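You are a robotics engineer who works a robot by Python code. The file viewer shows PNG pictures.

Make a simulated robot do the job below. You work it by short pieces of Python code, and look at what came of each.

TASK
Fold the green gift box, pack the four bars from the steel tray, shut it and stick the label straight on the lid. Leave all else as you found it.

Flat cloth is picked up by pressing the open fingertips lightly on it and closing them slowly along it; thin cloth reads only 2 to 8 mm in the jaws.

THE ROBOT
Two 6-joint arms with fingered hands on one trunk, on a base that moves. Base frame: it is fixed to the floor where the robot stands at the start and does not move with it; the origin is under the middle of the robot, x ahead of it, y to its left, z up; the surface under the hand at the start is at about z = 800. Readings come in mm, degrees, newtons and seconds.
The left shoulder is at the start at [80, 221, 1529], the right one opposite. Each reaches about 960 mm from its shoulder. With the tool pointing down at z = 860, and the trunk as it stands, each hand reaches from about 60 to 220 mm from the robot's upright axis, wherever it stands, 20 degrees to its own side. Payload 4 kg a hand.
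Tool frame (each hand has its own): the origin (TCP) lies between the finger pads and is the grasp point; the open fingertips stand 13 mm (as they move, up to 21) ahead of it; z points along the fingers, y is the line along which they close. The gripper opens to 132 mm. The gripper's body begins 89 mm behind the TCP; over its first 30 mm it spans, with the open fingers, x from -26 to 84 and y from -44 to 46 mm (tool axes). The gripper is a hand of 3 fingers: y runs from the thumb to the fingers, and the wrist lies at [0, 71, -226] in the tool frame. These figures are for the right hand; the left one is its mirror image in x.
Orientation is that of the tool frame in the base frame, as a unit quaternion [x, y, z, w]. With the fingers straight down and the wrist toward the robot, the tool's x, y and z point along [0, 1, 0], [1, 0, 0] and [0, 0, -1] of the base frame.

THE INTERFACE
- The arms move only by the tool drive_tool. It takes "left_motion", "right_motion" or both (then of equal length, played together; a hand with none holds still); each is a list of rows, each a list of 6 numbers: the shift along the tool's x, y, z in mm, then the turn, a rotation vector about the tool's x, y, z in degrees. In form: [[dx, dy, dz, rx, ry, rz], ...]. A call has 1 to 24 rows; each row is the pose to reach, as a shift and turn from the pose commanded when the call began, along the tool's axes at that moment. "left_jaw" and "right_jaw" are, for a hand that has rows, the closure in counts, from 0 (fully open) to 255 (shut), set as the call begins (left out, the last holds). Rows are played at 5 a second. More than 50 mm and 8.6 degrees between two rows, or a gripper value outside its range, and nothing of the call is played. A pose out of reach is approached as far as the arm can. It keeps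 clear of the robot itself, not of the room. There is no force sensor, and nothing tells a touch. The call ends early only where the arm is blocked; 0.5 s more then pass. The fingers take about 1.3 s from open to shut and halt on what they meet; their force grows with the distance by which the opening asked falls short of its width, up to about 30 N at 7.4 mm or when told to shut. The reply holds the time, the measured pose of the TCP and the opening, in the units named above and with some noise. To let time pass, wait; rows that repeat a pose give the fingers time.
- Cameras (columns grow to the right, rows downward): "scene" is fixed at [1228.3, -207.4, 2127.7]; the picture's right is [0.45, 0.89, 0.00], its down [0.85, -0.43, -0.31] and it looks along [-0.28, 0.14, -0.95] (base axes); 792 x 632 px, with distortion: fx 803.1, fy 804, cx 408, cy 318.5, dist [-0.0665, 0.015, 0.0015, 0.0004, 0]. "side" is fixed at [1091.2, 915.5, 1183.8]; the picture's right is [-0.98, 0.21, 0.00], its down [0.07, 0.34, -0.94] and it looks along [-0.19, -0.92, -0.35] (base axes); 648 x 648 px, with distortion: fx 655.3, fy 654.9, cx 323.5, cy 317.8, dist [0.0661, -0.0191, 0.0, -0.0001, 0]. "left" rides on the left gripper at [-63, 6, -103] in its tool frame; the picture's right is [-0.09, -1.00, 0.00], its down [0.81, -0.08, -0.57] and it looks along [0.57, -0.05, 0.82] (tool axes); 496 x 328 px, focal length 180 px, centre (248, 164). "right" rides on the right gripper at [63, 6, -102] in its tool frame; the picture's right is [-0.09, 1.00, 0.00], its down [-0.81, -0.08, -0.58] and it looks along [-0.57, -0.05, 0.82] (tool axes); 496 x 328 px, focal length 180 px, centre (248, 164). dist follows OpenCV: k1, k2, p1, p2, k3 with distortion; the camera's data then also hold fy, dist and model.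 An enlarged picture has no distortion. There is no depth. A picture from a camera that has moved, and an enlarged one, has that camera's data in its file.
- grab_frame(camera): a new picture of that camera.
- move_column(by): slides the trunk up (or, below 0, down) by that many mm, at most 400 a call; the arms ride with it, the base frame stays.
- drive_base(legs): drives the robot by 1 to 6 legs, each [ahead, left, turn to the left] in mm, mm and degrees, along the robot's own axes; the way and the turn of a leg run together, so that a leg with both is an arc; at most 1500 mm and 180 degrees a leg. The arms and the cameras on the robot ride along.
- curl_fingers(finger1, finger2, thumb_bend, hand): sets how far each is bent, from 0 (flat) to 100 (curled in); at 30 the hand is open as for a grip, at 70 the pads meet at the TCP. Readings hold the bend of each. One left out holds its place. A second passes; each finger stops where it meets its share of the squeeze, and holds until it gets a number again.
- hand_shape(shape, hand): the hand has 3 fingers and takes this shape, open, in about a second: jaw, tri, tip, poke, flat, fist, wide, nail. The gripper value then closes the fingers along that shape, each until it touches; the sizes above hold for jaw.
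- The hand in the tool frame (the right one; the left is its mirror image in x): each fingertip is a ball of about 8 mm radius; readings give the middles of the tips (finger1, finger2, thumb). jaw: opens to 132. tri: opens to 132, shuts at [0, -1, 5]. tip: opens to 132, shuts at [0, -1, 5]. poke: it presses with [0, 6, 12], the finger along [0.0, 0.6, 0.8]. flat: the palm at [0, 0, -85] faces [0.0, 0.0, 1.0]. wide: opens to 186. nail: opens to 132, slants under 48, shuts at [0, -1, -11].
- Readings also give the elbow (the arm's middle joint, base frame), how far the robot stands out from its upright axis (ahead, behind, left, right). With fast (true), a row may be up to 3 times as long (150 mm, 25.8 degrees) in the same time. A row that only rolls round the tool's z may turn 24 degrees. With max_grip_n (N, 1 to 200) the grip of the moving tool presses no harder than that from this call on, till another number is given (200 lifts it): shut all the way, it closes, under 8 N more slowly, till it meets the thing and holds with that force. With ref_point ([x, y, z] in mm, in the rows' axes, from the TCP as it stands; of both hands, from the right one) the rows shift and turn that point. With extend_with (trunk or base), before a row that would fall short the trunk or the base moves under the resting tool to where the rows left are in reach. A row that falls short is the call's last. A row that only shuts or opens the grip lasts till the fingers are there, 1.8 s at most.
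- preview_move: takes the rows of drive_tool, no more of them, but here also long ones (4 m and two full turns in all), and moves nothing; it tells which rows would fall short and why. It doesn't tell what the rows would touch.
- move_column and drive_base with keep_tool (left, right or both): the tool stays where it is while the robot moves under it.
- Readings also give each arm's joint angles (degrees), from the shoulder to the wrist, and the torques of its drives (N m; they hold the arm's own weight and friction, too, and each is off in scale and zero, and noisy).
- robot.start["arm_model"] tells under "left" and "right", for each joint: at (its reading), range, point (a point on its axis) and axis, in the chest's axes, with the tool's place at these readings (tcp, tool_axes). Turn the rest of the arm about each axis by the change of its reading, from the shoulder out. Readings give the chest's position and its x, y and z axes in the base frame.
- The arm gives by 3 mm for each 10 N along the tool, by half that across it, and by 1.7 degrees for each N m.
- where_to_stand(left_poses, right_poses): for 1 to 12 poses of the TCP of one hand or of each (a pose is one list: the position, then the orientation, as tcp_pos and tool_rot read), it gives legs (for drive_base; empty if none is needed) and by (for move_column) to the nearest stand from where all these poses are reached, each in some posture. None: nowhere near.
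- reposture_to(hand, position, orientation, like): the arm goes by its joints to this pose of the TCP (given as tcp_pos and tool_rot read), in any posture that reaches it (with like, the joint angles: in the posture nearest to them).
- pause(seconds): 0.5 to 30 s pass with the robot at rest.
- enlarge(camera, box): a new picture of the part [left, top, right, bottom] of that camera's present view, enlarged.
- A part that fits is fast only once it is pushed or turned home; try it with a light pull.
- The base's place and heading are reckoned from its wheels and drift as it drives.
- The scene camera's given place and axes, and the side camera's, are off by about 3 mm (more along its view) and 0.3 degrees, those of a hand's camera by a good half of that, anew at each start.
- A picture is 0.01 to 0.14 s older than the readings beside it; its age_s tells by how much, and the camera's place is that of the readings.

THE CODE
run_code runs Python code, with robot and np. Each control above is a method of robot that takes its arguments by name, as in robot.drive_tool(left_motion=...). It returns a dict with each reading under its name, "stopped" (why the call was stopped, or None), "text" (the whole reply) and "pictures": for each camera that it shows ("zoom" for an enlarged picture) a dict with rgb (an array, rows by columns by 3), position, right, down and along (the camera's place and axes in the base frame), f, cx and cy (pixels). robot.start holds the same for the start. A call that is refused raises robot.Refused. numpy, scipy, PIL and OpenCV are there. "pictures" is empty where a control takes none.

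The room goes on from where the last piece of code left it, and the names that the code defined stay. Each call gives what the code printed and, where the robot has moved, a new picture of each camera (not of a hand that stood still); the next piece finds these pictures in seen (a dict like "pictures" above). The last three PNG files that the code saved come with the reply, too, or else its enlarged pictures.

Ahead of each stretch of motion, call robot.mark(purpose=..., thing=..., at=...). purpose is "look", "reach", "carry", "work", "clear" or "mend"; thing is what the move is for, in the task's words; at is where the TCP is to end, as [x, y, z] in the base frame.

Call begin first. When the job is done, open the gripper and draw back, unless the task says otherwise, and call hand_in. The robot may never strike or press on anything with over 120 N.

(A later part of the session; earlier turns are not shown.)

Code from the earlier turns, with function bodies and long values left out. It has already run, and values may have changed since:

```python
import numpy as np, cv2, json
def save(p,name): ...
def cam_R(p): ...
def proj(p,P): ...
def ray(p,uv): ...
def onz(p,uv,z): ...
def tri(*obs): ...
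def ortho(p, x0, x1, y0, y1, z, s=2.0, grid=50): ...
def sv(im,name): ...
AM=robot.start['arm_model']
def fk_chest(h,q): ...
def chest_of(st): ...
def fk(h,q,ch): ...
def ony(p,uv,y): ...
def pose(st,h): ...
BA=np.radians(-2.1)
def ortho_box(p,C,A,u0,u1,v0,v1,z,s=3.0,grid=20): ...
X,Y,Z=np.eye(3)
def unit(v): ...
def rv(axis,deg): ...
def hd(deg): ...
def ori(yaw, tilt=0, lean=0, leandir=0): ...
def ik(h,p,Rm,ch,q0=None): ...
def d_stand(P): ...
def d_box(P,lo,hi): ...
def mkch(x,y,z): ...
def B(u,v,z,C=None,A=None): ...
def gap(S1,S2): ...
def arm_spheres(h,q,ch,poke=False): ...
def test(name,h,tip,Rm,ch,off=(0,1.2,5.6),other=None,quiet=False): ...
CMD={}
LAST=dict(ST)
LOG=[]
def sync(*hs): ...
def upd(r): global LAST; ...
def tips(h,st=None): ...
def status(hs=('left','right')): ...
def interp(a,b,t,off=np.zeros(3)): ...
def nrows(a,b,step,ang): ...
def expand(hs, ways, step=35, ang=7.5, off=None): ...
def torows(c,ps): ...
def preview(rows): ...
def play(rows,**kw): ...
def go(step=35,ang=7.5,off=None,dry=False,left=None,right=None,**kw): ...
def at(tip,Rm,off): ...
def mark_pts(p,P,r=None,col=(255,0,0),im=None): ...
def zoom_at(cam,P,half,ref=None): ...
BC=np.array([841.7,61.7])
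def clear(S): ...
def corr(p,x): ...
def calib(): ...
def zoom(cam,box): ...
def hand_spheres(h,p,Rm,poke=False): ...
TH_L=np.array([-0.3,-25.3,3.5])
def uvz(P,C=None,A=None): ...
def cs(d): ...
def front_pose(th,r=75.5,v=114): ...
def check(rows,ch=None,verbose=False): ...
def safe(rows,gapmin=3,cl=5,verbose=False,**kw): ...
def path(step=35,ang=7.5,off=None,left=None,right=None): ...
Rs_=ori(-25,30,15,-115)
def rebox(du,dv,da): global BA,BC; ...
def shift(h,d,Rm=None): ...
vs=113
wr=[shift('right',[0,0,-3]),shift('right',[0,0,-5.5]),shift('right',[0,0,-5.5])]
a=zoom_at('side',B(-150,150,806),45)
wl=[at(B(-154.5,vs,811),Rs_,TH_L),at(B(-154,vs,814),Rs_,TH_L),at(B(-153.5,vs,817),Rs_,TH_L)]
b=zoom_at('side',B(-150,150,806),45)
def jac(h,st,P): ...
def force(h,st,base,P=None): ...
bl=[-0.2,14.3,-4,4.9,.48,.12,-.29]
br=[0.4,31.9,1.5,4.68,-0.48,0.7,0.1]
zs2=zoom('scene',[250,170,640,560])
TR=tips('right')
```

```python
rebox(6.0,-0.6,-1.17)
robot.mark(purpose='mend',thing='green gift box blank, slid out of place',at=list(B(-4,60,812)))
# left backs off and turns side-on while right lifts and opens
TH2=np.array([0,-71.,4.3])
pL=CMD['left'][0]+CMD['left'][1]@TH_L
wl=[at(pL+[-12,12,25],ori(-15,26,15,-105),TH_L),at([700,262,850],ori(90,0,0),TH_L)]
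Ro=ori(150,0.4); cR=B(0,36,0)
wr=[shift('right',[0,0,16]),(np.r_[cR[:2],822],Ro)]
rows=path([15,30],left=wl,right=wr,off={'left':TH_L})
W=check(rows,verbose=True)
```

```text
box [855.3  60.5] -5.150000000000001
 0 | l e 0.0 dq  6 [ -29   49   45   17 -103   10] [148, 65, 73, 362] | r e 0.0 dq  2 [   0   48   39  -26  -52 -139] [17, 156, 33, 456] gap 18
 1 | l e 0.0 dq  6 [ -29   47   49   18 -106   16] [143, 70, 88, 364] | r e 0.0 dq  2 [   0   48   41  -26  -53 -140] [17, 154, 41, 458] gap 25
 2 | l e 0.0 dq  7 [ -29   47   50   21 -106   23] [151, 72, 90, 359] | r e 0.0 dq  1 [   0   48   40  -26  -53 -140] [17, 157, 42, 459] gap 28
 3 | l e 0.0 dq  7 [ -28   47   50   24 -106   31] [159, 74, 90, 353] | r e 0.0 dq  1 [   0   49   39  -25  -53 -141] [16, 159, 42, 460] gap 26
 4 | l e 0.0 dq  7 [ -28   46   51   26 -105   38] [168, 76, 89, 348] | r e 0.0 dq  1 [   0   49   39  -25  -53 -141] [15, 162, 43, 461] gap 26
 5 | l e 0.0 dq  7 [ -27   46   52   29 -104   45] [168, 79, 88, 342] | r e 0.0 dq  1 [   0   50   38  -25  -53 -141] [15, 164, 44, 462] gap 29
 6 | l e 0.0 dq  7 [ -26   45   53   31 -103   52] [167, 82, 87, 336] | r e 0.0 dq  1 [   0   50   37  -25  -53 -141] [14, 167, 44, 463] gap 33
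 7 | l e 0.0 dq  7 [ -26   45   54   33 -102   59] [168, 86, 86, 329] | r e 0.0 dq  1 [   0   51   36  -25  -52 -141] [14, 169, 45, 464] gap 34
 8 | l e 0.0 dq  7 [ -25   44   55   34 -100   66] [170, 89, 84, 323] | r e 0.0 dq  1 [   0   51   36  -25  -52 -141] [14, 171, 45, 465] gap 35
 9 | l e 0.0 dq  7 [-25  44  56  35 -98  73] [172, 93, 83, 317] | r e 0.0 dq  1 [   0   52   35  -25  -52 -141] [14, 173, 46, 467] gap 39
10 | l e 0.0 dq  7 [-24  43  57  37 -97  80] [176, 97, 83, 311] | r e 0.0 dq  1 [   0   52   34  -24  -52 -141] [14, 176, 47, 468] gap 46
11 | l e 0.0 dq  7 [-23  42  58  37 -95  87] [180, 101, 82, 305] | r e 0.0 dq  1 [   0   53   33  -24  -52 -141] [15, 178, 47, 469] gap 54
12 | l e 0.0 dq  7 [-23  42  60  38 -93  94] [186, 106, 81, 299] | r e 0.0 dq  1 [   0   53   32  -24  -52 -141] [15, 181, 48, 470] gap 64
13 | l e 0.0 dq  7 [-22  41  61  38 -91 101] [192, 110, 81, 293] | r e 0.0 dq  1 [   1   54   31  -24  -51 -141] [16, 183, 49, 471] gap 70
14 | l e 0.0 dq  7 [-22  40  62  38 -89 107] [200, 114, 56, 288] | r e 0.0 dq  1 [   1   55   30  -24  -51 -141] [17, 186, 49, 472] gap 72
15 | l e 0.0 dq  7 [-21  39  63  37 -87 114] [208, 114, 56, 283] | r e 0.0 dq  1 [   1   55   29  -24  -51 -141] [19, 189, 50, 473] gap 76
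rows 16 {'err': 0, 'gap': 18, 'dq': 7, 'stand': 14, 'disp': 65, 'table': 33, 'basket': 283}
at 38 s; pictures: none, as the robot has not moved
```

```python
play(path([12],left=[wl[0]],right=[shift('right',[0,0,22])],off={'left':TH_L}))
cR=B(0,34,0); p0=(np.r_[cR[:2],823],Ro)
play({'right':[interp(CMD['right'],p0,t) for t in (.25,.5,.75,1.)]},right_jaw=0)
play(path([4],right=[(np.r_[cR[:2],809.5],Ro)])); status(['right']); print(force('right',LAST,br,np.array(LAST['right_tcp_pos'])))
p1=(np.r_[cR[:2]+[-10,25],809.5],rv(Z,2.5)@Ro)
safe(path([7],right=[p1]),gapmin=-5); status(); print(force('right',LAST,br,np.array(LAST['right_tcp_pos'])))
sv(ortho_box(zoom('scene',[250,170,640,560]),BC,BA,-180,180,-305,345,802.5,2.0),'c.png')
```

```text
r tcp [860.6  93.1 814.1] off [ 2.3 -1.2  4.6] [-0.3 -0.4  0.3] w 132.1 q [   1   56   25  -25  -48 -139] {'stand': 18, 'disp': 187, 'table': 40, 'basket': 472}
   tips [[790.1, 119.2, 809.8], [801.6, 141.4, 808.5], [924.6, 55.4, 810.0]] bend [29.0, 29.0, 28.0] tq [-0.12, 25.01, 1.8, 1.62, 0.47, 0.51, 0.23]
chest [52.5, 355.5, 1307.5] t 41.4 gap 
(array([ 1. ,  2.2, -9.4]), array([-1.1,  0.5, -0.4, -0.2, -0. ,  0.1]))
rows 4 {'err': 0, 'gap': 16, 'dq': 3, 'stand': 19, 'disp': 169, 'table': 37, 'basket': 450}
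l tcp [714.3 193.6 854.1] off [ 0.8 -1.6 -1.6] [ 0.3 -0.1 -0.5] w 17.7 q [ -30   47   49   18 -106   16] {'stand': 143, 'disp': 68, 'table': 84, 'basket': 364}
   tips [[683.9, 194.2, 872.0], [691.8, 216.5, 866.0], [692.0, 195.3, 839.6]] bend [90.0, 90.0, 60.0] tq [-0.05, 14.11, -4.05, 5.01, 0.47, 0.17, -0.21]
r tcp [850.6 118.8 814. ] off [ 2.3 -0.5  4.5] [0.1 0.1 0.4] w 131.5 q [  -1   51   35  -22  -52 -144] {'stand': 21, 'disp': 169, 'table': 41, 'basket': 453}
   tips [[781.2, 141.5, 807.7], [790.0, 163.2, 808.9], [918.2, 83.2, 810.3]] bend [30.0, 30.0, 30.0] tq [-2.8, 20.32, 1.63, 0.96, 1.01, -0.48, 0.32]
chest [54.6, 355.0, 1307.6] t 42.7 gap 17
(array([ -3.5,   5. , -10. ]), array([-0.3,  2.7, -1.3, -0. , -0. ,  0. ]))
at 43 s; pictures: scene, right, left, side, c.png
```

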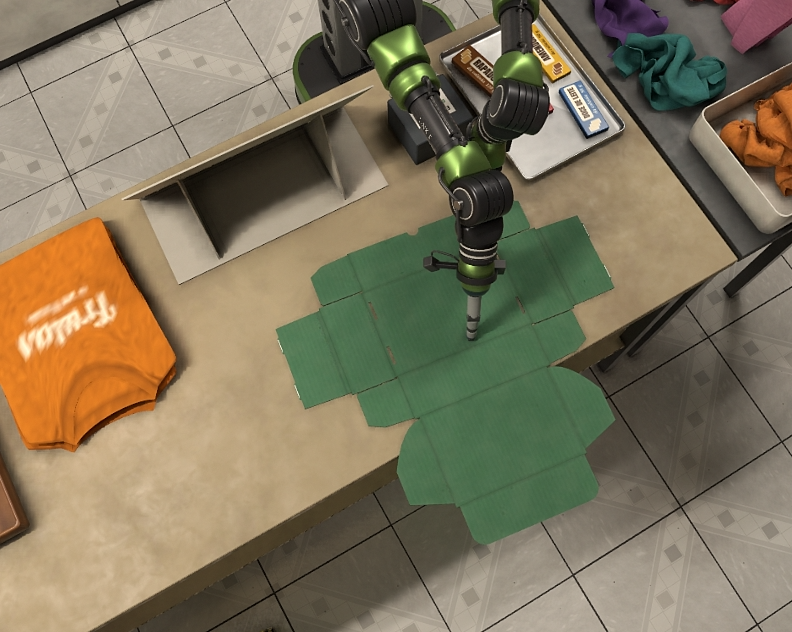

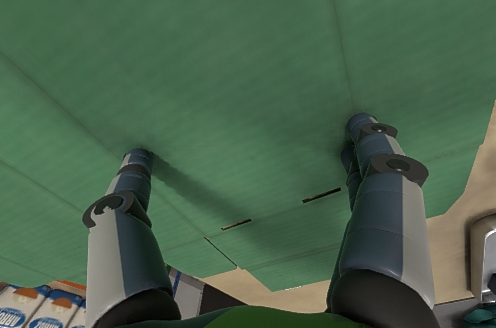

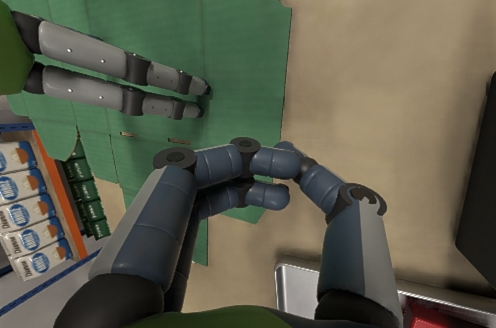

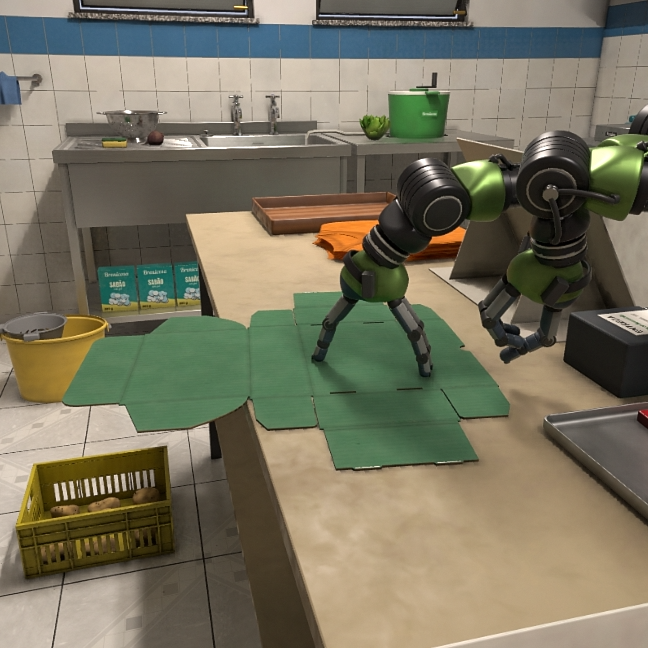

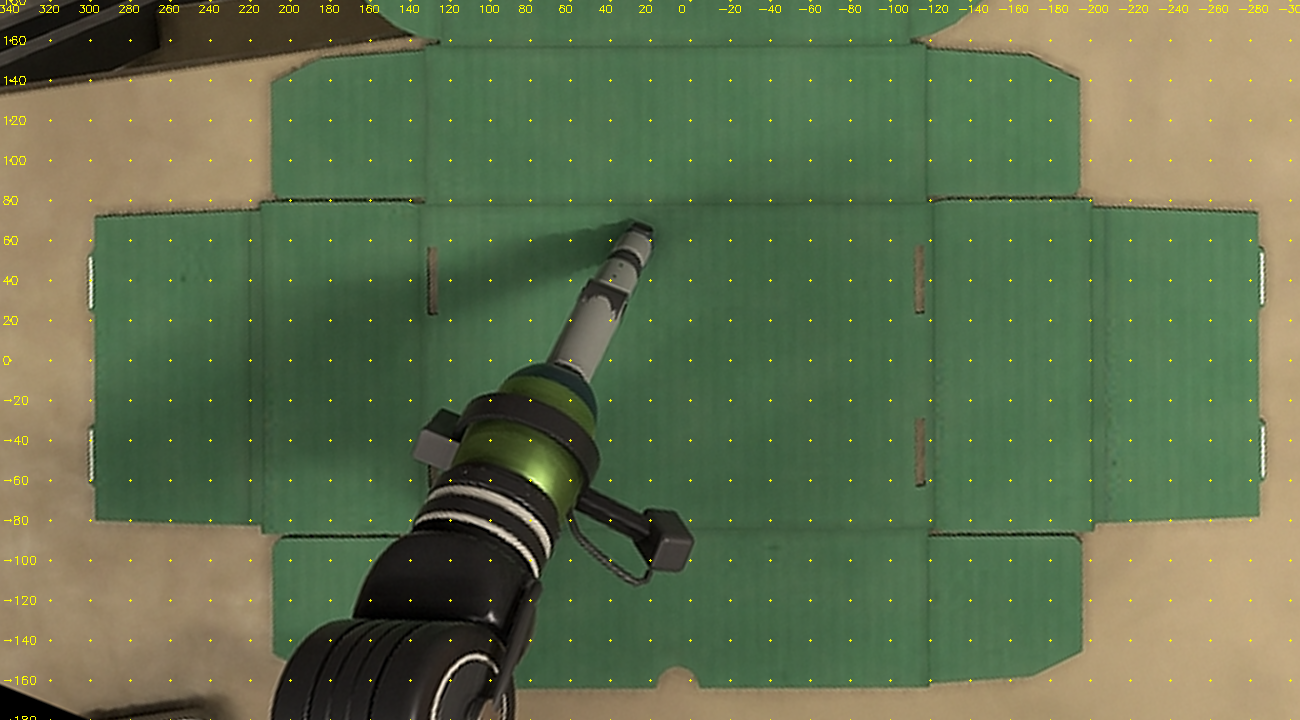

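```python
rebox(-3.0,6.9,0.1)
robot.mark(purpose='mend',thing='front wall of the green gift box',at=list(at(B(-160,113,809),Rs_,TH_L)[0]))
cR=B(1,35,0); Ro=ori(149,0.4)
wr=[shift('right',[0,0,7]),(np.r_[cR[:2],816.5],Ro),(np.r_[cR[:2],805.5],Ro),(np.r_[cR[:2],805.5],Ro)]
wl=[at(B(-171,116,830),Rs_,TH_L),at(B(-171,113,816),Rs_,TH_L),at(B(-171,113,809),Rs_,TH_L),at(B(-160.5,113,809),Rs_,TH_L)]
safe(path([15,15,5,4],left=wl,right=wr,off={'left':TH_L}),gapmin=-5,max_grip_n=12); status(); print(uvz(tips('left')[2]),LAST['left_fingertips'][2])
print('F',force('left',LAST,bl)[0],force('right',LAST,br,np.array(LAST['right_tcp_pos']))[0])
a=zoom_at('side',B(-150,150,812),45)
upd(robot.curl_fingers(thumb_bend=66,hand='left')); status(); print(uvz(tips('left')[2]),LAST['left_fingertips'][2])
print('F',force('left',LAST,bl)[0],force('right',LAST,br,np.array(LAST['right_tcp_pos']))[0])
b=zoom_at('side',B(-150,150,812),45)
sv(np.hstack([a['rgb'],b['rgb']]).astype(np.uint8),'a.png')
```

```text
box [852.9  67.6] -5.050000000000001
rows 10 {'err': 0, 'gap': 20, 'dq': 5, 'stand': 20, 'disp': 49, 'table': 33, 'basket': 348}
l tcp [720.9 188.4 828.2] off [-2.2 -1.3  4.1] [-0.2  0.4 -0.3] w 18.4 q [-29  49  40  16 -99   3] {'stand': 157, 'disp': 57, 'table': 54, 'basket': 349}
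   tips [[690.1, 194.3, 844.3], [701.6, 214.8, 838.2], [699.7, 193.1, 811.5]] bend [90.0, 90.0, 60.0] tq [0.58, 11.02, -3.7, 2.69, -0.43, 0.55, -0.08]
r tcp [860.3 103.2 813. ] off [3.3 0.8 7.5] [ 0.5 -0.1  0.6] w 132.0 q [   0   58   20  -26  -46 -137] {'stand': 29, 'disp': 192, 'table': 41, 'basket': 464}
   tips [[788.8, 130.5, 808.7], [801.4, 151.7, 808.4], [927.4, 62.8, 809.2]] bend [29.0, 29.0, 26.0] tq [2.06, 17.5, 1.77, 0.21, -0.35, 0.11, 0.07]
chest [49.8, 356.6, 1308.0] t 45.3 gap 29
[-163.6  111.6  811.5] [-0.1, -27.0, 4.6]
F [ 3.1  0.  -7.5] [  2.4  -2.  -17.2]
l tcp [720.1 189.9 827. ] off [-3.   0.2  2.9] [-0.1  0.8 -0.3] w 18.3 q [-29  49  40  16 -99   3] {'stand': 157, 'disp': 55, 'table': 53, 'basket': 348}
   tips [[689.4, 195.8, 843.4], [700.9, 216.3, 837.2], [701.8, 193.9, 811.6]] bend [90.0, 90.0, 63.0] tq [1.09, 13.84, -3.97, 4.54, -0.44, 2.32, -0.07]
r tcp [860.3 103.1 813.1] off [3.3 0.7 7.6] [ 0.2 -0.1  0.4] w 131.6 q [   0   58   21  -26  -47 -137] {'stand': 28, 'disp': 191, 'table': 41, 'basket': 464}
   tips [[790.7, 130.5, 808.3], [801.5, 151.8, 808.3], [926.4, 64.1, 809.8]] bend [30.0, 29.0, 30.0] tq [0.9, 18.65, 1.81, -0.66, -0.12, -0.73, -0.07]
chest [50.3, 356.7, 1308.0] t 46.9 gap 29
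[-161.6  112.5  811.6] [0.1, -23.7, 5.0]
F [ 9.6 -3.5 -8.3] [ -2.8  -0.5 -13.6]
at 47 s; pictures: scene, right, left, side, a.png
```

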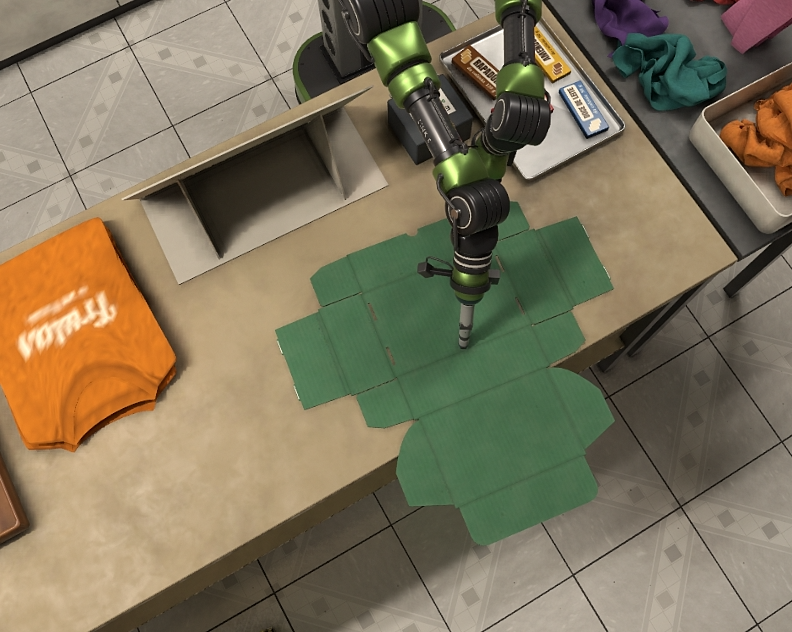

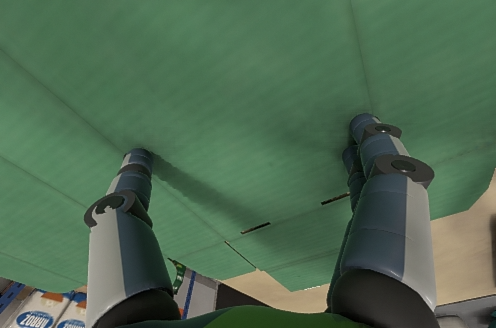

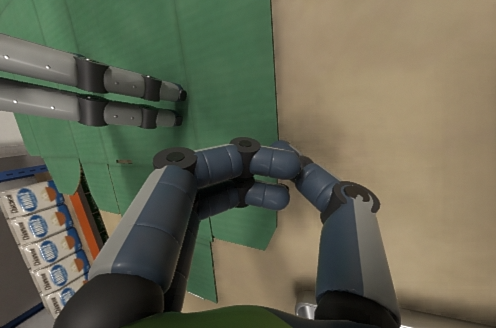

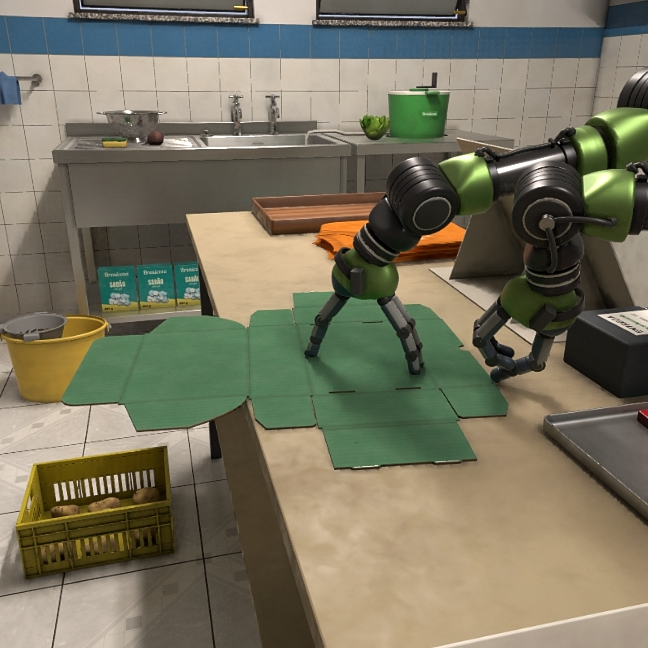

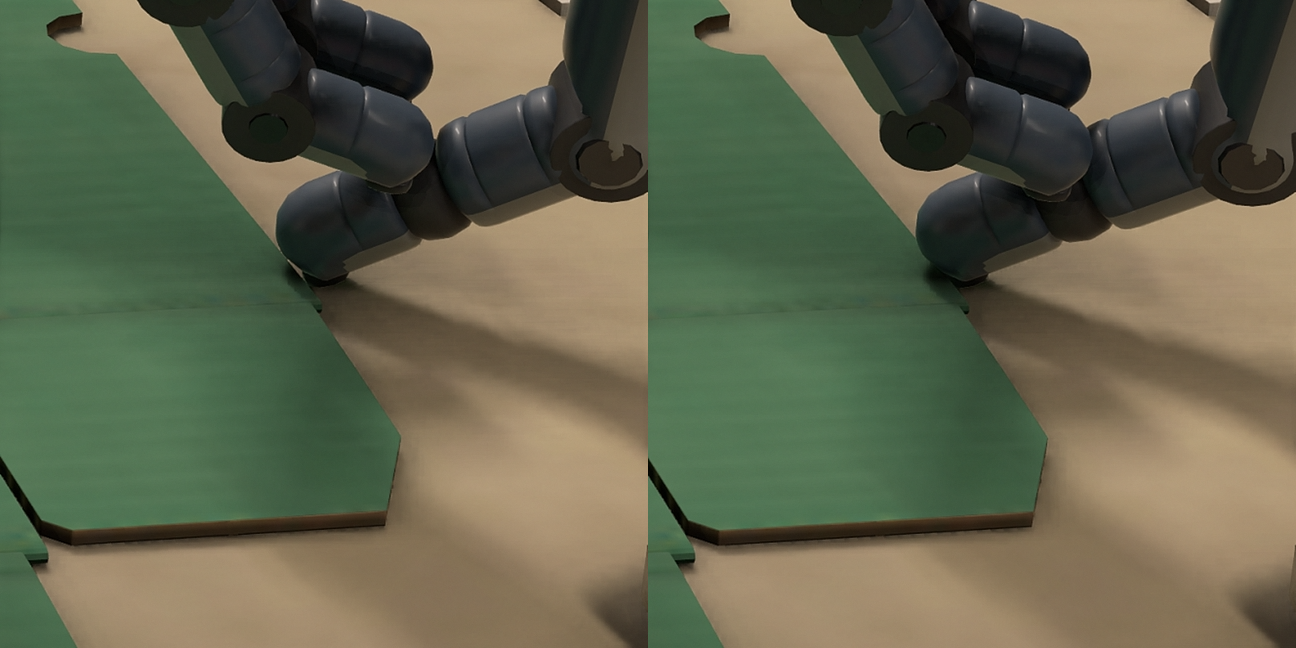

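```python
U=hd(np.degrees(BA))
robot.mark(purpose='work',thing='front wall of the green gift box',at=list(CMD['left'][0]+[2,0,9]))
wl=[shift('left',U*a+Z*b) for a,b in ((0.7,3),(1.4,6),(2,9))]
play(path(10,left=wl)); status(); print(uvz(tips('left')[2]),LAST['left_fingertips'][2])
print('F',force('left',LAST,bl)[0],force('right',LAST,br,np.array(LAST['right_tcp_pos']))[0])
b=zoom_at('side',B(-150,150,812),45); save(b,'a.png')
```

```text
l tcp [722.1 189.8 831.8] off [-3.   0.3 -1.3] [-0.2  0.5 -0.2] w 20.7 q [ -29   49   41   16 -100    3] {'stand': 157, 'disp': 61, 'table': 58, 'basket': 351}
   tips [[691.3, 195.6, 848.0], [702.8, 216.2, 841.8], [703.1, 194.1, 813.9]] bend [90.0, 90.0, 63.0] tq [0.69, 17.27, -3.79, 6.07, 0.01, 1.78, -0.26]
r tcp [859.2 103.2 813.6] off [2.2 0.8 8.1] [-0.  -0.4  0.5] w 132.1 q [   0   58   22  -27  -47 -137] {'stand': 27, 'disp': 191, 'table': 41, 'basket': 464}
   tips [[788.7, 130.7, 808.6], [800.4, 151.8, 808.3], [923.9, 64.9, 809.4]] bend [29.0, 29.0, 26.0] tq [1.07, 16.7, 1.58, -0.88, 0.36, -0.79, -0.01]
chest [52.5, 354.8, 1307.2] t 47.9 gap 28
[-160.3  112.8  813.9] [0.7, -25.6, 6.6]
F [ 6.6 -2.2 -1.4] [ -3.3   0.9 -15.1]
at 48 s; pictures: scene, left, side, a.png
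```

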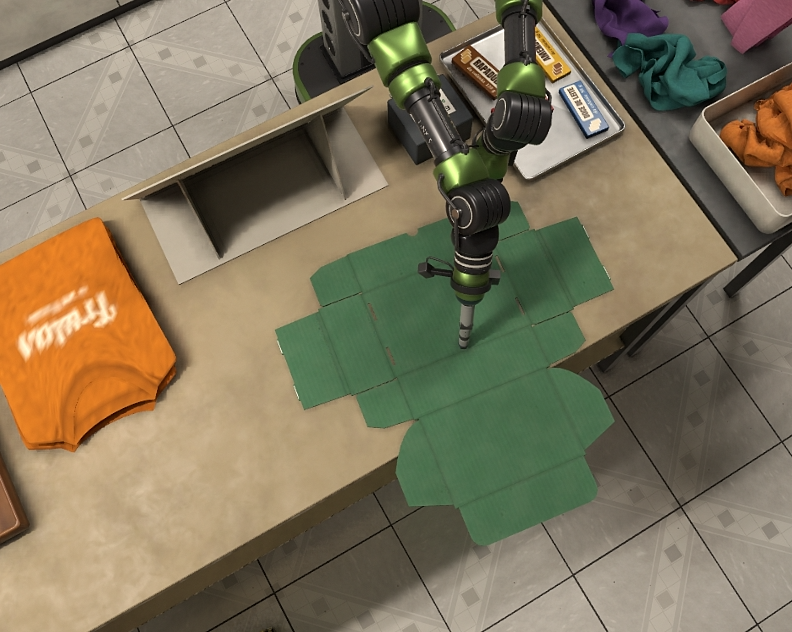

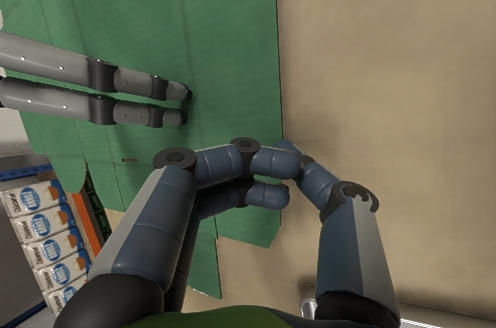

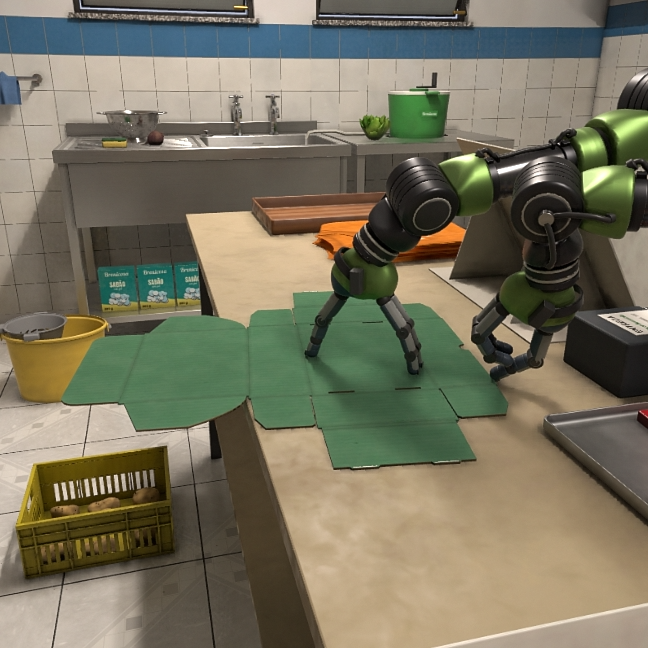

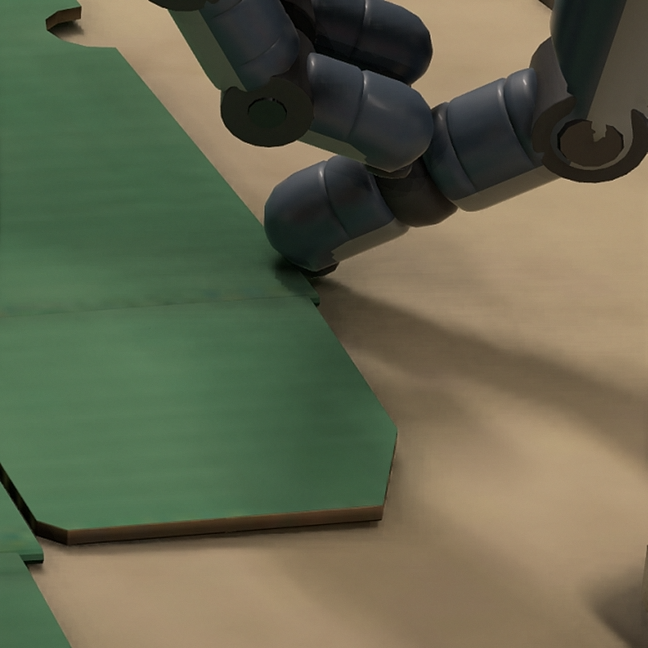

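```python
c0=CMD['left'][0].copy(); th0=2.
def arcd(th,extra,r=79,t0=th0): return U*(r*(cs(t0)[0]-cs(th)[0])+extra*cs(th)[0])+Z*(r*(cs(th)[1]-cs(t0)[1])-extra*cs(th)[1])
wl=[(c0+arcd(t,e),Rs_) for t,e in ((4,.8),(7,1.5),(11,2),(15,2),(20,2))]
play(path(10,left=wl)); status(); print(uvz(tips('left')[2]),LAST['left_fingertips'][2])
print('F',force('left',LAST,bl)[0],force('right',LAST,br,np.array(LAST['right_tcp_pos']))[0])
b=zoom_at('side',B(-140,150,820),54); save(b,'a.png')
```

```text
l tcp [730.3 188.8 855.8] off [-1.3 -0.2 -0.8] [-0.2  0.1 -0.1] w 20.5 q [ -28   51   42   16 -102    4] {'stand': 152, 'disp': 82, 'table': 82, 'basket': 362}
   tips [[699.4, 194.6, 871.8], [710.9, 215.2, 865.7], [716.6, 190.1, 840.8]] bend [90.0, 90.0, 67.0] tq [0.59, 14.94, -3.98, 4.65, 0.44, 0.11, -0.26]
r tcp [859.2 103.3 813.8] off [2.2 0.9 8.3] [ 0.1 -0.3  0.5] w 132.1 q [   0   58   22  -26  -47 -137] {'stand': 27, 'disp': 192, 'table': 41, 'basket': 464}
   tips [[789.6, 131.2, 807.7], [800.8, 151.3, 809.5], [923.5, 65.1, 808.9]] bend [30.0, 30.0, 28.0] tq [0.66, 16.04, 1.64, -0.51, 0.06, -0.31, 0.1]
chest [52.8, 354.8, 1307.3] t 49.3 gap 27
[-146.6  110.1  840.8] [-0.5, -19.1, 7.1]
F [0.1 0.4 0.3] [ -0.2  -0.1 -17.2]
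at 49 s; pictures: scene, left, side, a.png
```

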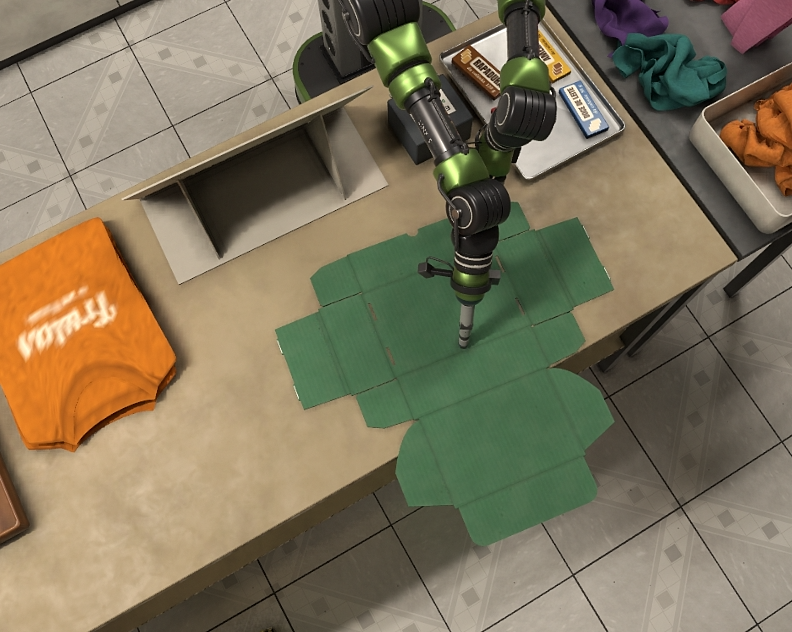

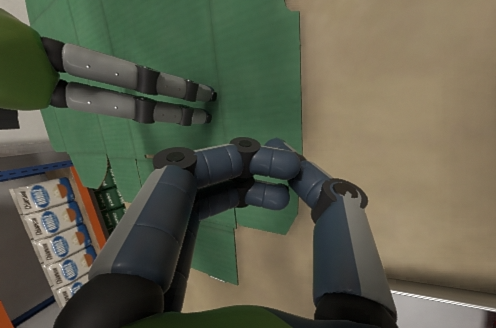

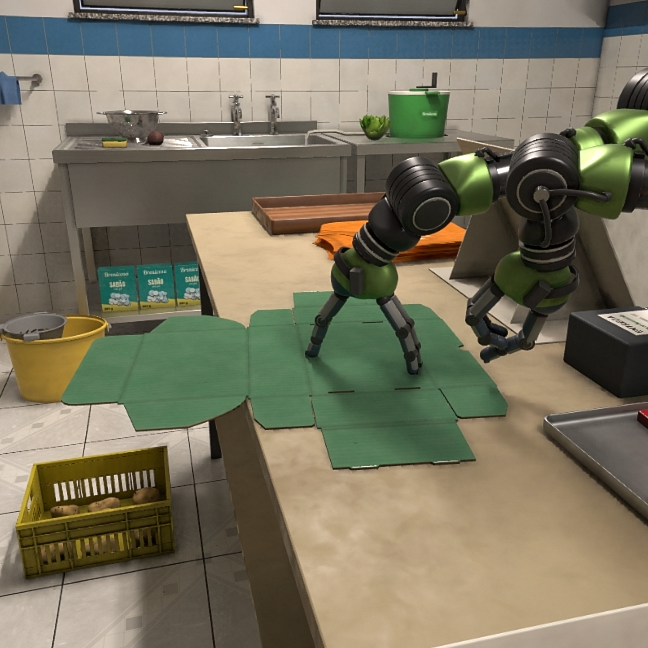

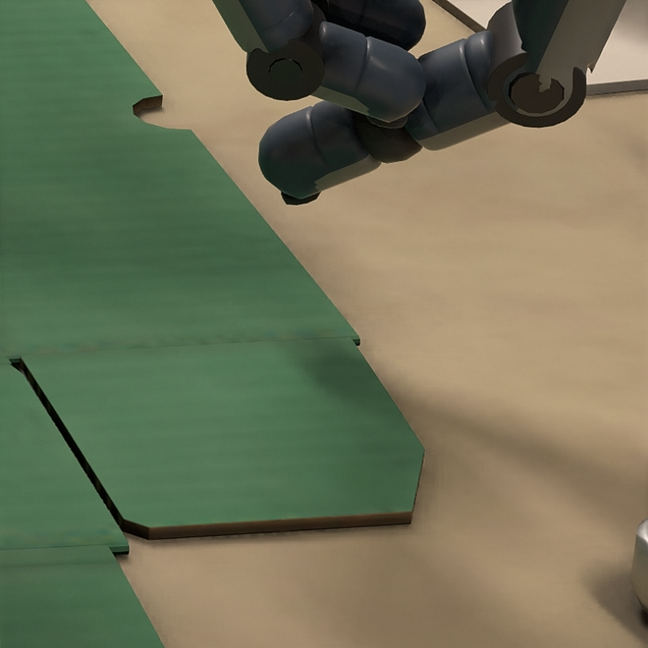

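```python
c=zoom_at('side',B(-150,150,812),45); save(c,'a.png')
d=zoom_at('side',B(-155,0,802),20); e=zoom_at('side',B(-155,125,802),20)
sv(np.hstack([d['rgb'],e['rgb']]).astype(np.uint8),'b.png')
save(zoom('left',[260,0,360,66]),'c.png')
```

```text
at 49 s; pictures: a.png, b.png, c.png
```

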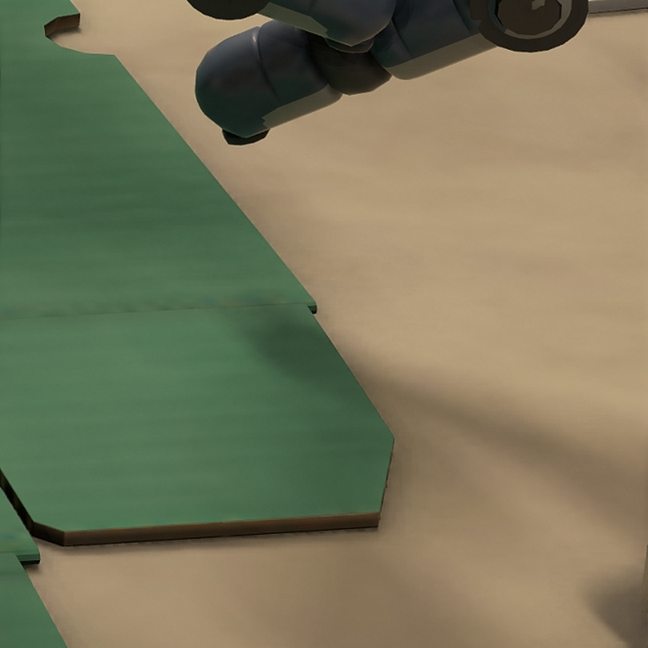

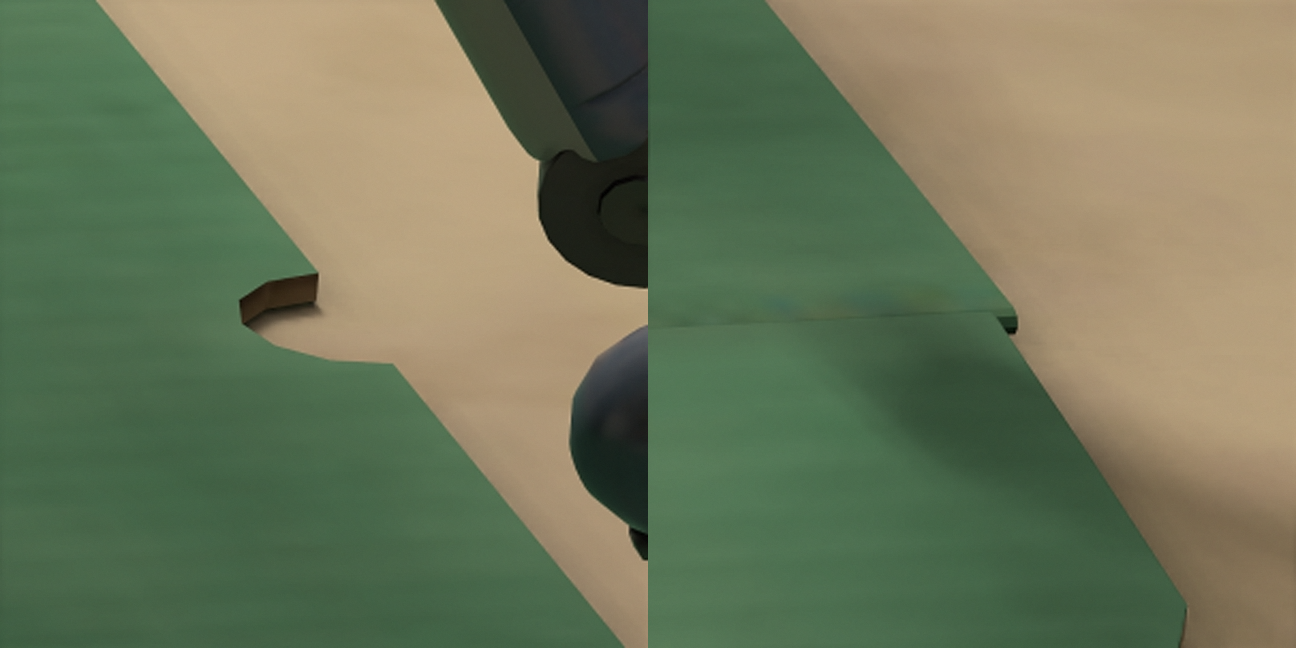

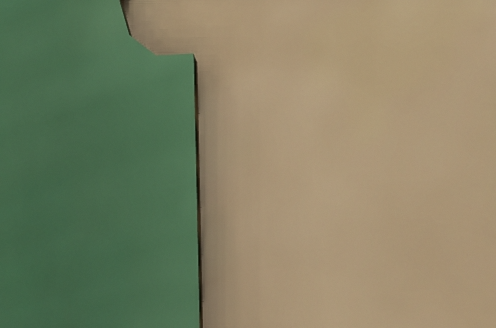

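```python
rebox(0.8,0,-0.1); U=hd(np.degrees(BA))
TH_L=np.array([-0.3,-19.,7.]); Rs_=ori(-22,27,13,-112)
robot.mark(purpose='mend',thing='front wall of the green gift box',at=list(at(B(-160,113,809),Rs_,TH_L)[0]))
wl=[at(B(-169,113,824),Rs_,TH_L),at(B(-169,113,809.8),Rs_,TH_L),at(B(-159,113,809.8),Rs_,TH_L)]
wr=[shift('right',[0,0,-3]),shift('right',[0,0,-6]),shift('right',[0,0,-6])]
r=safe(path([15,6,4],left=wl,right=wr,off={'left':TH_L}),gapmin=-5,max_grip_n=26)
def rep(tag=''):
    F=force('left',LAST,bl)[0]; print(tag,'tip',uvz(tips('left')[2]),'bend',LAST['left_bend'][2],LAST['left_fingertips'][2],'F',F,'off',pose(LAST,'left')[0]-CMD['left'][0],'FR',force('right',LAST,br,np.array(LAST['right_tcp_pos']))[0]); return F
ims=[]
if r:
    rep('in'); upd(robot.curl_fingers(thumb_bend=77,hand='left')); F=rep('curl'); ims.append(zoom_at('side',B(-145,140,818),45)['rgb'])
    c0=CMD['left'][0].copy()
    for th in (4,7,10,14):
        if F[0]<4: break
        play({'left':[(c0+arcd(th,1,t0=0),Rs_)]}); F=rep(th); ims.append(zoom_at('side',B(-145,140,818),45)['rgb'])
    sv(np.hstack([np.asarray(i)[::2,::2] for i in ims]).astype(np.uint8),'a.png'); sv(np.asarray(ims[-1]).astype(np.uint8),'b.png')
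```

```text
box [853.7  67.5] -5.150000000000001
rows 8 {'err': 0.7, 'gap': 18, 'dq': 4, 'stand': 30, 'disp': 49, 'table': 27, 'basket': 359}
in tip [-161.3  112.3  811.4] bend 67.0 [0.2, -18.7, 7.3] F [ 3.6 -0.4 -4.2] off [-3.  -0.9  1.9] FR [  1.6   1.1 -26.3]
curl tip [-159.9  113.1  812.5] bend 69.0 [0.2, -12.2, 4.8] F [14.6 -5.5 -4.6] off [-6.1  0.4 -2.2] FR [ -6.8   2.1 -22.2]
4 tip [-157.6  112.9  819.4] bend 69.0 [0.2, -12.2, 4.8] F [15.8 -5.6 -4.3] off [-5.   0.1 -0.8] FR [ -8.4   2.4 -21.1]
7 tip [-157.2  113.3  821.2] bend 69.0 [0.2, -12.2, 4.8] F [16.  -4.9 -4.2] off [-5.   0.6 -3. ] FR [ -9.8   3.7 -20.3]
10 tip [-157.7  114.7  825.6] bend 69.0 [0.2, -12.2, 4.8] F [15.6 -4.9 -4.7] off [-6.   2.  -2.7] FR [-11.3   3.9 -19.1]
14 tip [-157.5  111.9  833.2] bend 69.0 [0.2, -12.2, 4.8] F [13.7 -4.8 -2.8] off [-7.2 -0.7 -0.4] FR [ -6.9   3.3 -22.3]
at 55 s; pictures: scene, left, side, a.png, b.png
```

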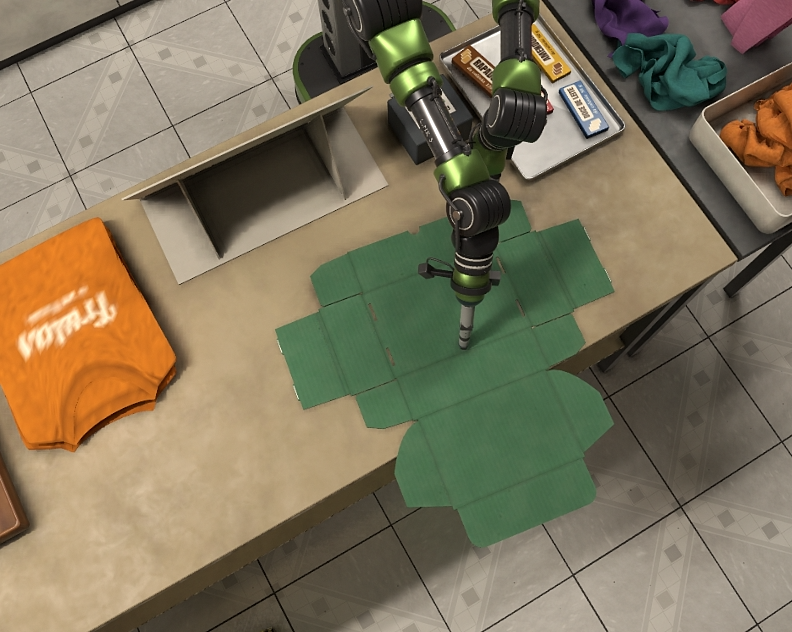

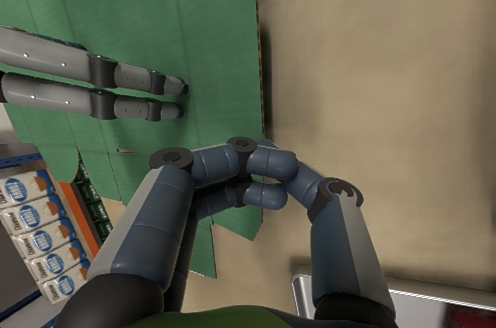

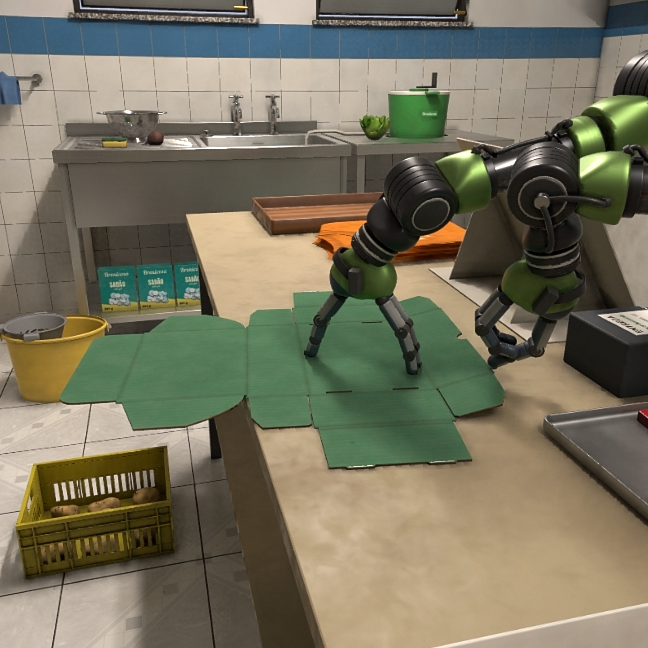

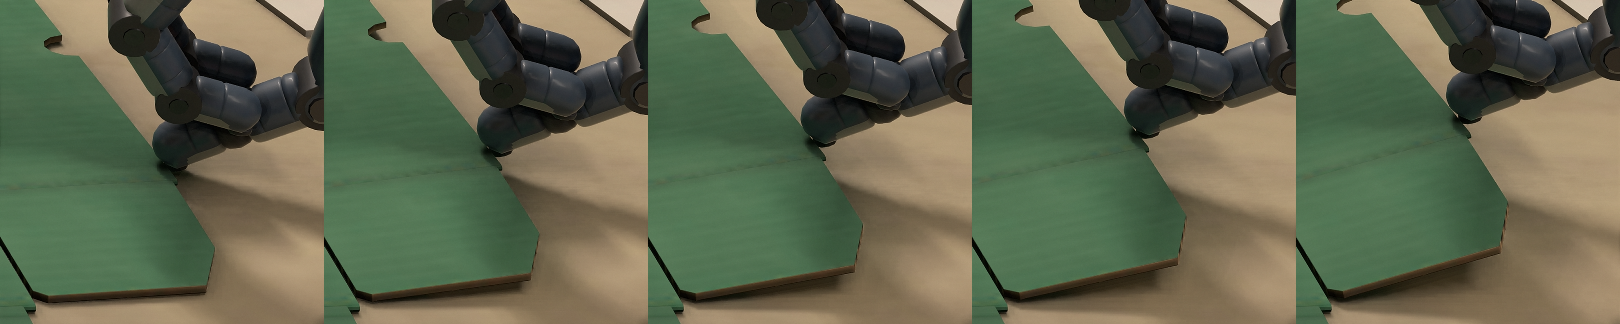

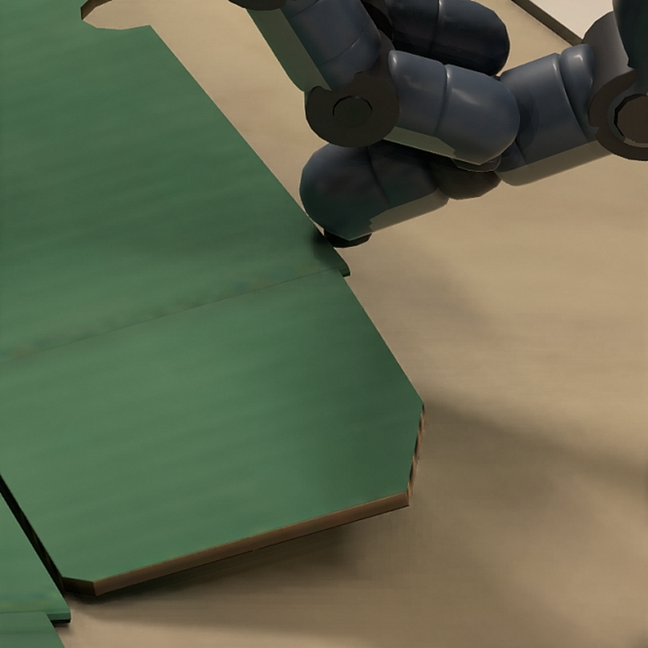

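```python
robot.mark(purpose='work',thing='front wall of the green gift box',at=list(c0+arcd(50,1,t0=0)))
def fp(th): return (c0-6*U+arcd(th,7,t0=0),Rs_)
ims=[]
for grp in ((19,24,30),(36,43,50)):
    r=safe({'left':[fp(t) for t in grp]},gapmin=-5); F=rep(grp[-1]); ims.append(zoom_at('side',B(-125,140,835),54)['rgb'])
    if r is None or np.linalg.norm(F)<4: break
sv(np.hstack(ims).astype(np.uint8),'a.png')
```

```text
rows 3 {'err': 0, 'gap': 17, 'dq': 2, 'stand': 150, 'disp': 75, 'table': 79, 'basket': 369}
30 tip [-149.5  111.9  850.2] bend 69.0 [0.2, -12.2, 4.8] F [17.6 -3.6 -6.4] off [-6.5 -0.7 -0.5] FR [-13.    2.8 -17.9]
rows 3 {'err': 0, 'gap': 20, 'dq': 3, 'stand': 150, 'disp': 94, 'table': 98, 'basket': 376}
50 tip [-128.1  112.2  875.1] bend 69.0 [0.1, -8.9, 3.5] F [ 14.7  -4.6 -10.2] off [-3.5 -0.5  2.6] FR [-11.9   4.1 -18.9]
at 58 s; pictures: scene, left, side, a.png
```

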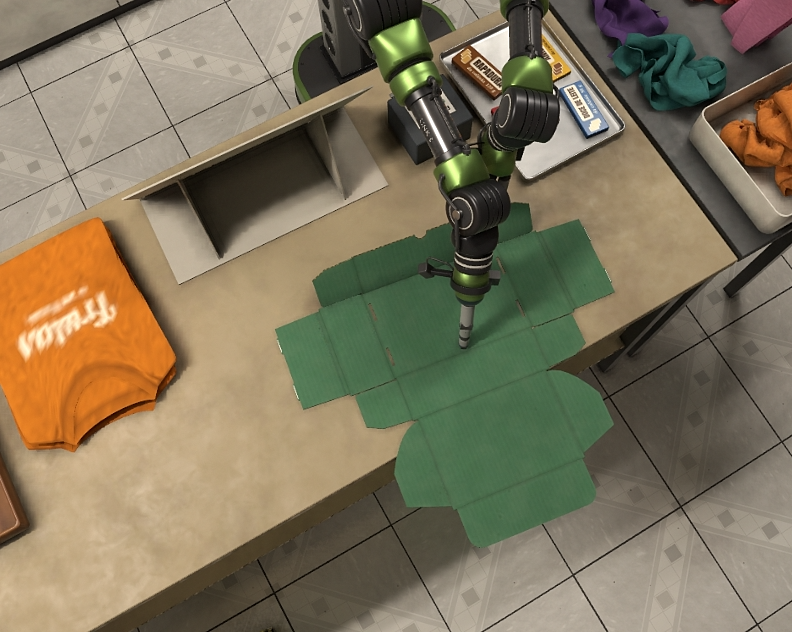

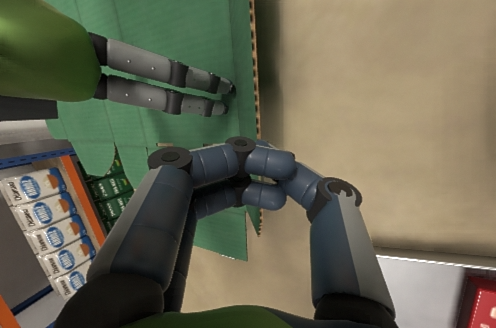

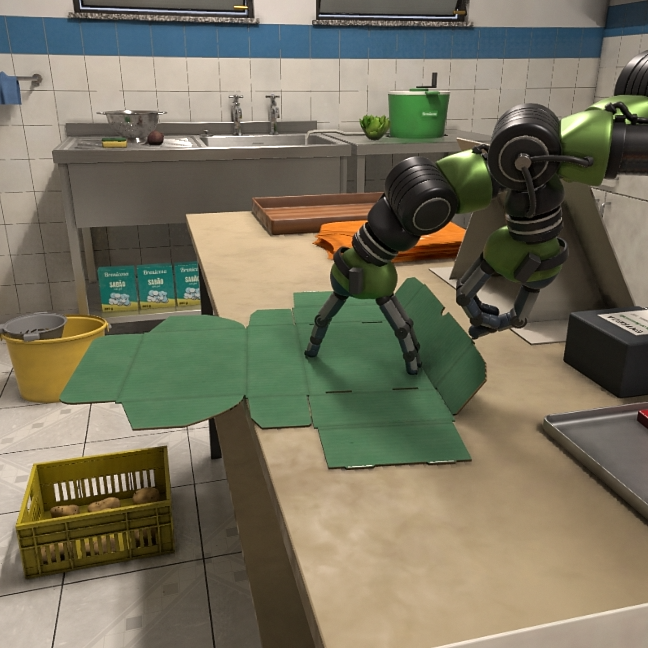

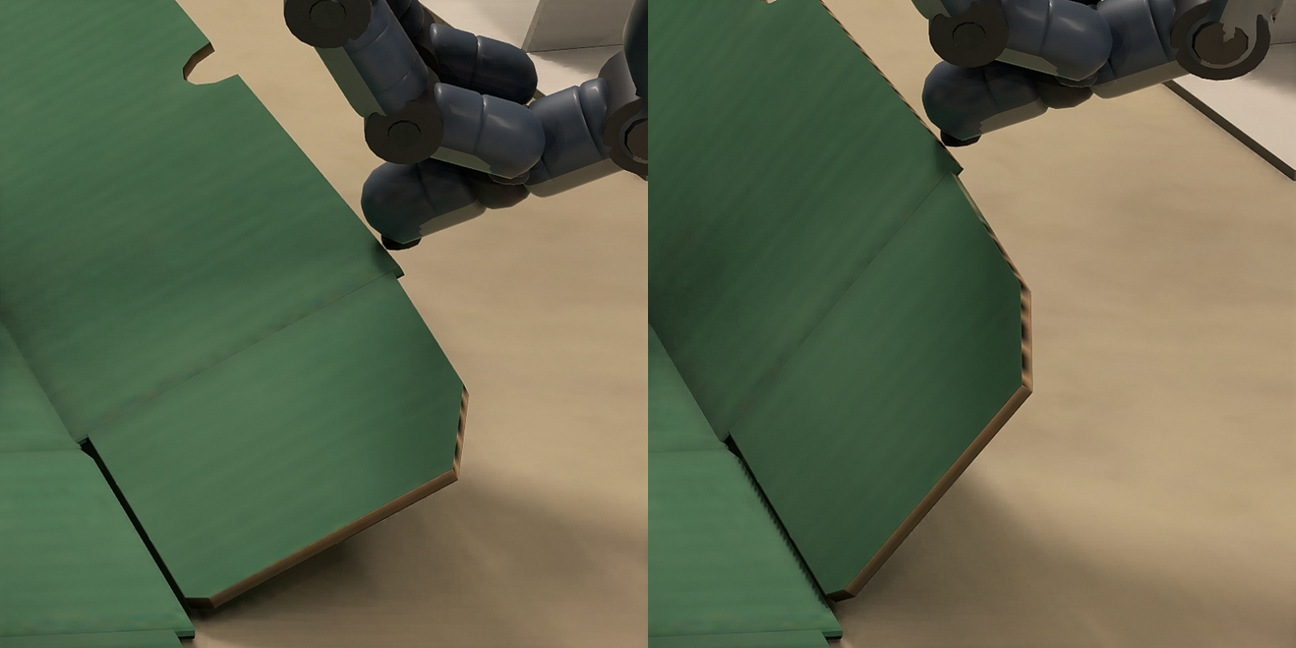

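```python
def fp(th):
    lean=np.interp(th,[50,82],[13,19]); Rm=ori(-22,27,lean,-112); off=np.array([0,-10.,4.]); 
    return (c0-6*U+arcd(th,6,t0=0)+(Rs_-Rm)@off,Rm)
robot.mark(purpose='work',thing='front wall of the green gift box',at=list(fp(82)[0]))
r=safe({'left':[fp(t) for t in (58,66,74,82)]},gapmin=-5); F=rep(82); a=zoom_at('side',B(-95,140,845),70)
upd(robot.curl_fingers(thumb_bend=48,hand='left')); F=rep('open'); b=zoom_at('side',B(-95,140,845),70)
sv(np.hstack([a['rgb'],b['rgb']]).astype(np.uint8),'a.png')
```

```text
rows 4 {'err': 12.7, 'gap': 4, 'dq': 12, 'stand': 158, 'disp': 122, 'table': 117, 'basket': 369}
 0 | l e 0.0 dq  8 [-28  62  25  16 -99   5] [158, 122, 117, 383] gap 16
 1 | l e 1.5 dq 13 [-27  69  12  17 -93   2] [165, 131, 121, 381] gap 9
 2 | l e 6.8 dq  1 [-26  69  12  18 -92   1] [170, 137, 132, 375] gap 5
 3 | l e12.7 dq  1 [-26  69  12  19 -91   0] [175, 141, 135, 369] gap 4
rows 4 {'err': 12.7, 'gap': 4, 'dq': 12, 'stand': 158, 'disp': 122, 'table': 117, 'basket': 369}
NOT PLAYED
82 tip [-128.1  112.2  875.1] bend 69.0 [0.1, -8.9, 3.5] F [ 14.7  -4.6 -10.2] off [-3.5 -0.5  2.6] FR [-11.9   4.1 -18.9]
open tip [-154.9  119.2  854.3] bend 47.0 [0.4, -45.7, 4.2] F [-0.5  1.1  1.8] off [ 1.7 -0.1 -1.1] FR [ -2.1   2.3 -25.2]
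at 60 s; pictures: scene, left, side, a.png
```

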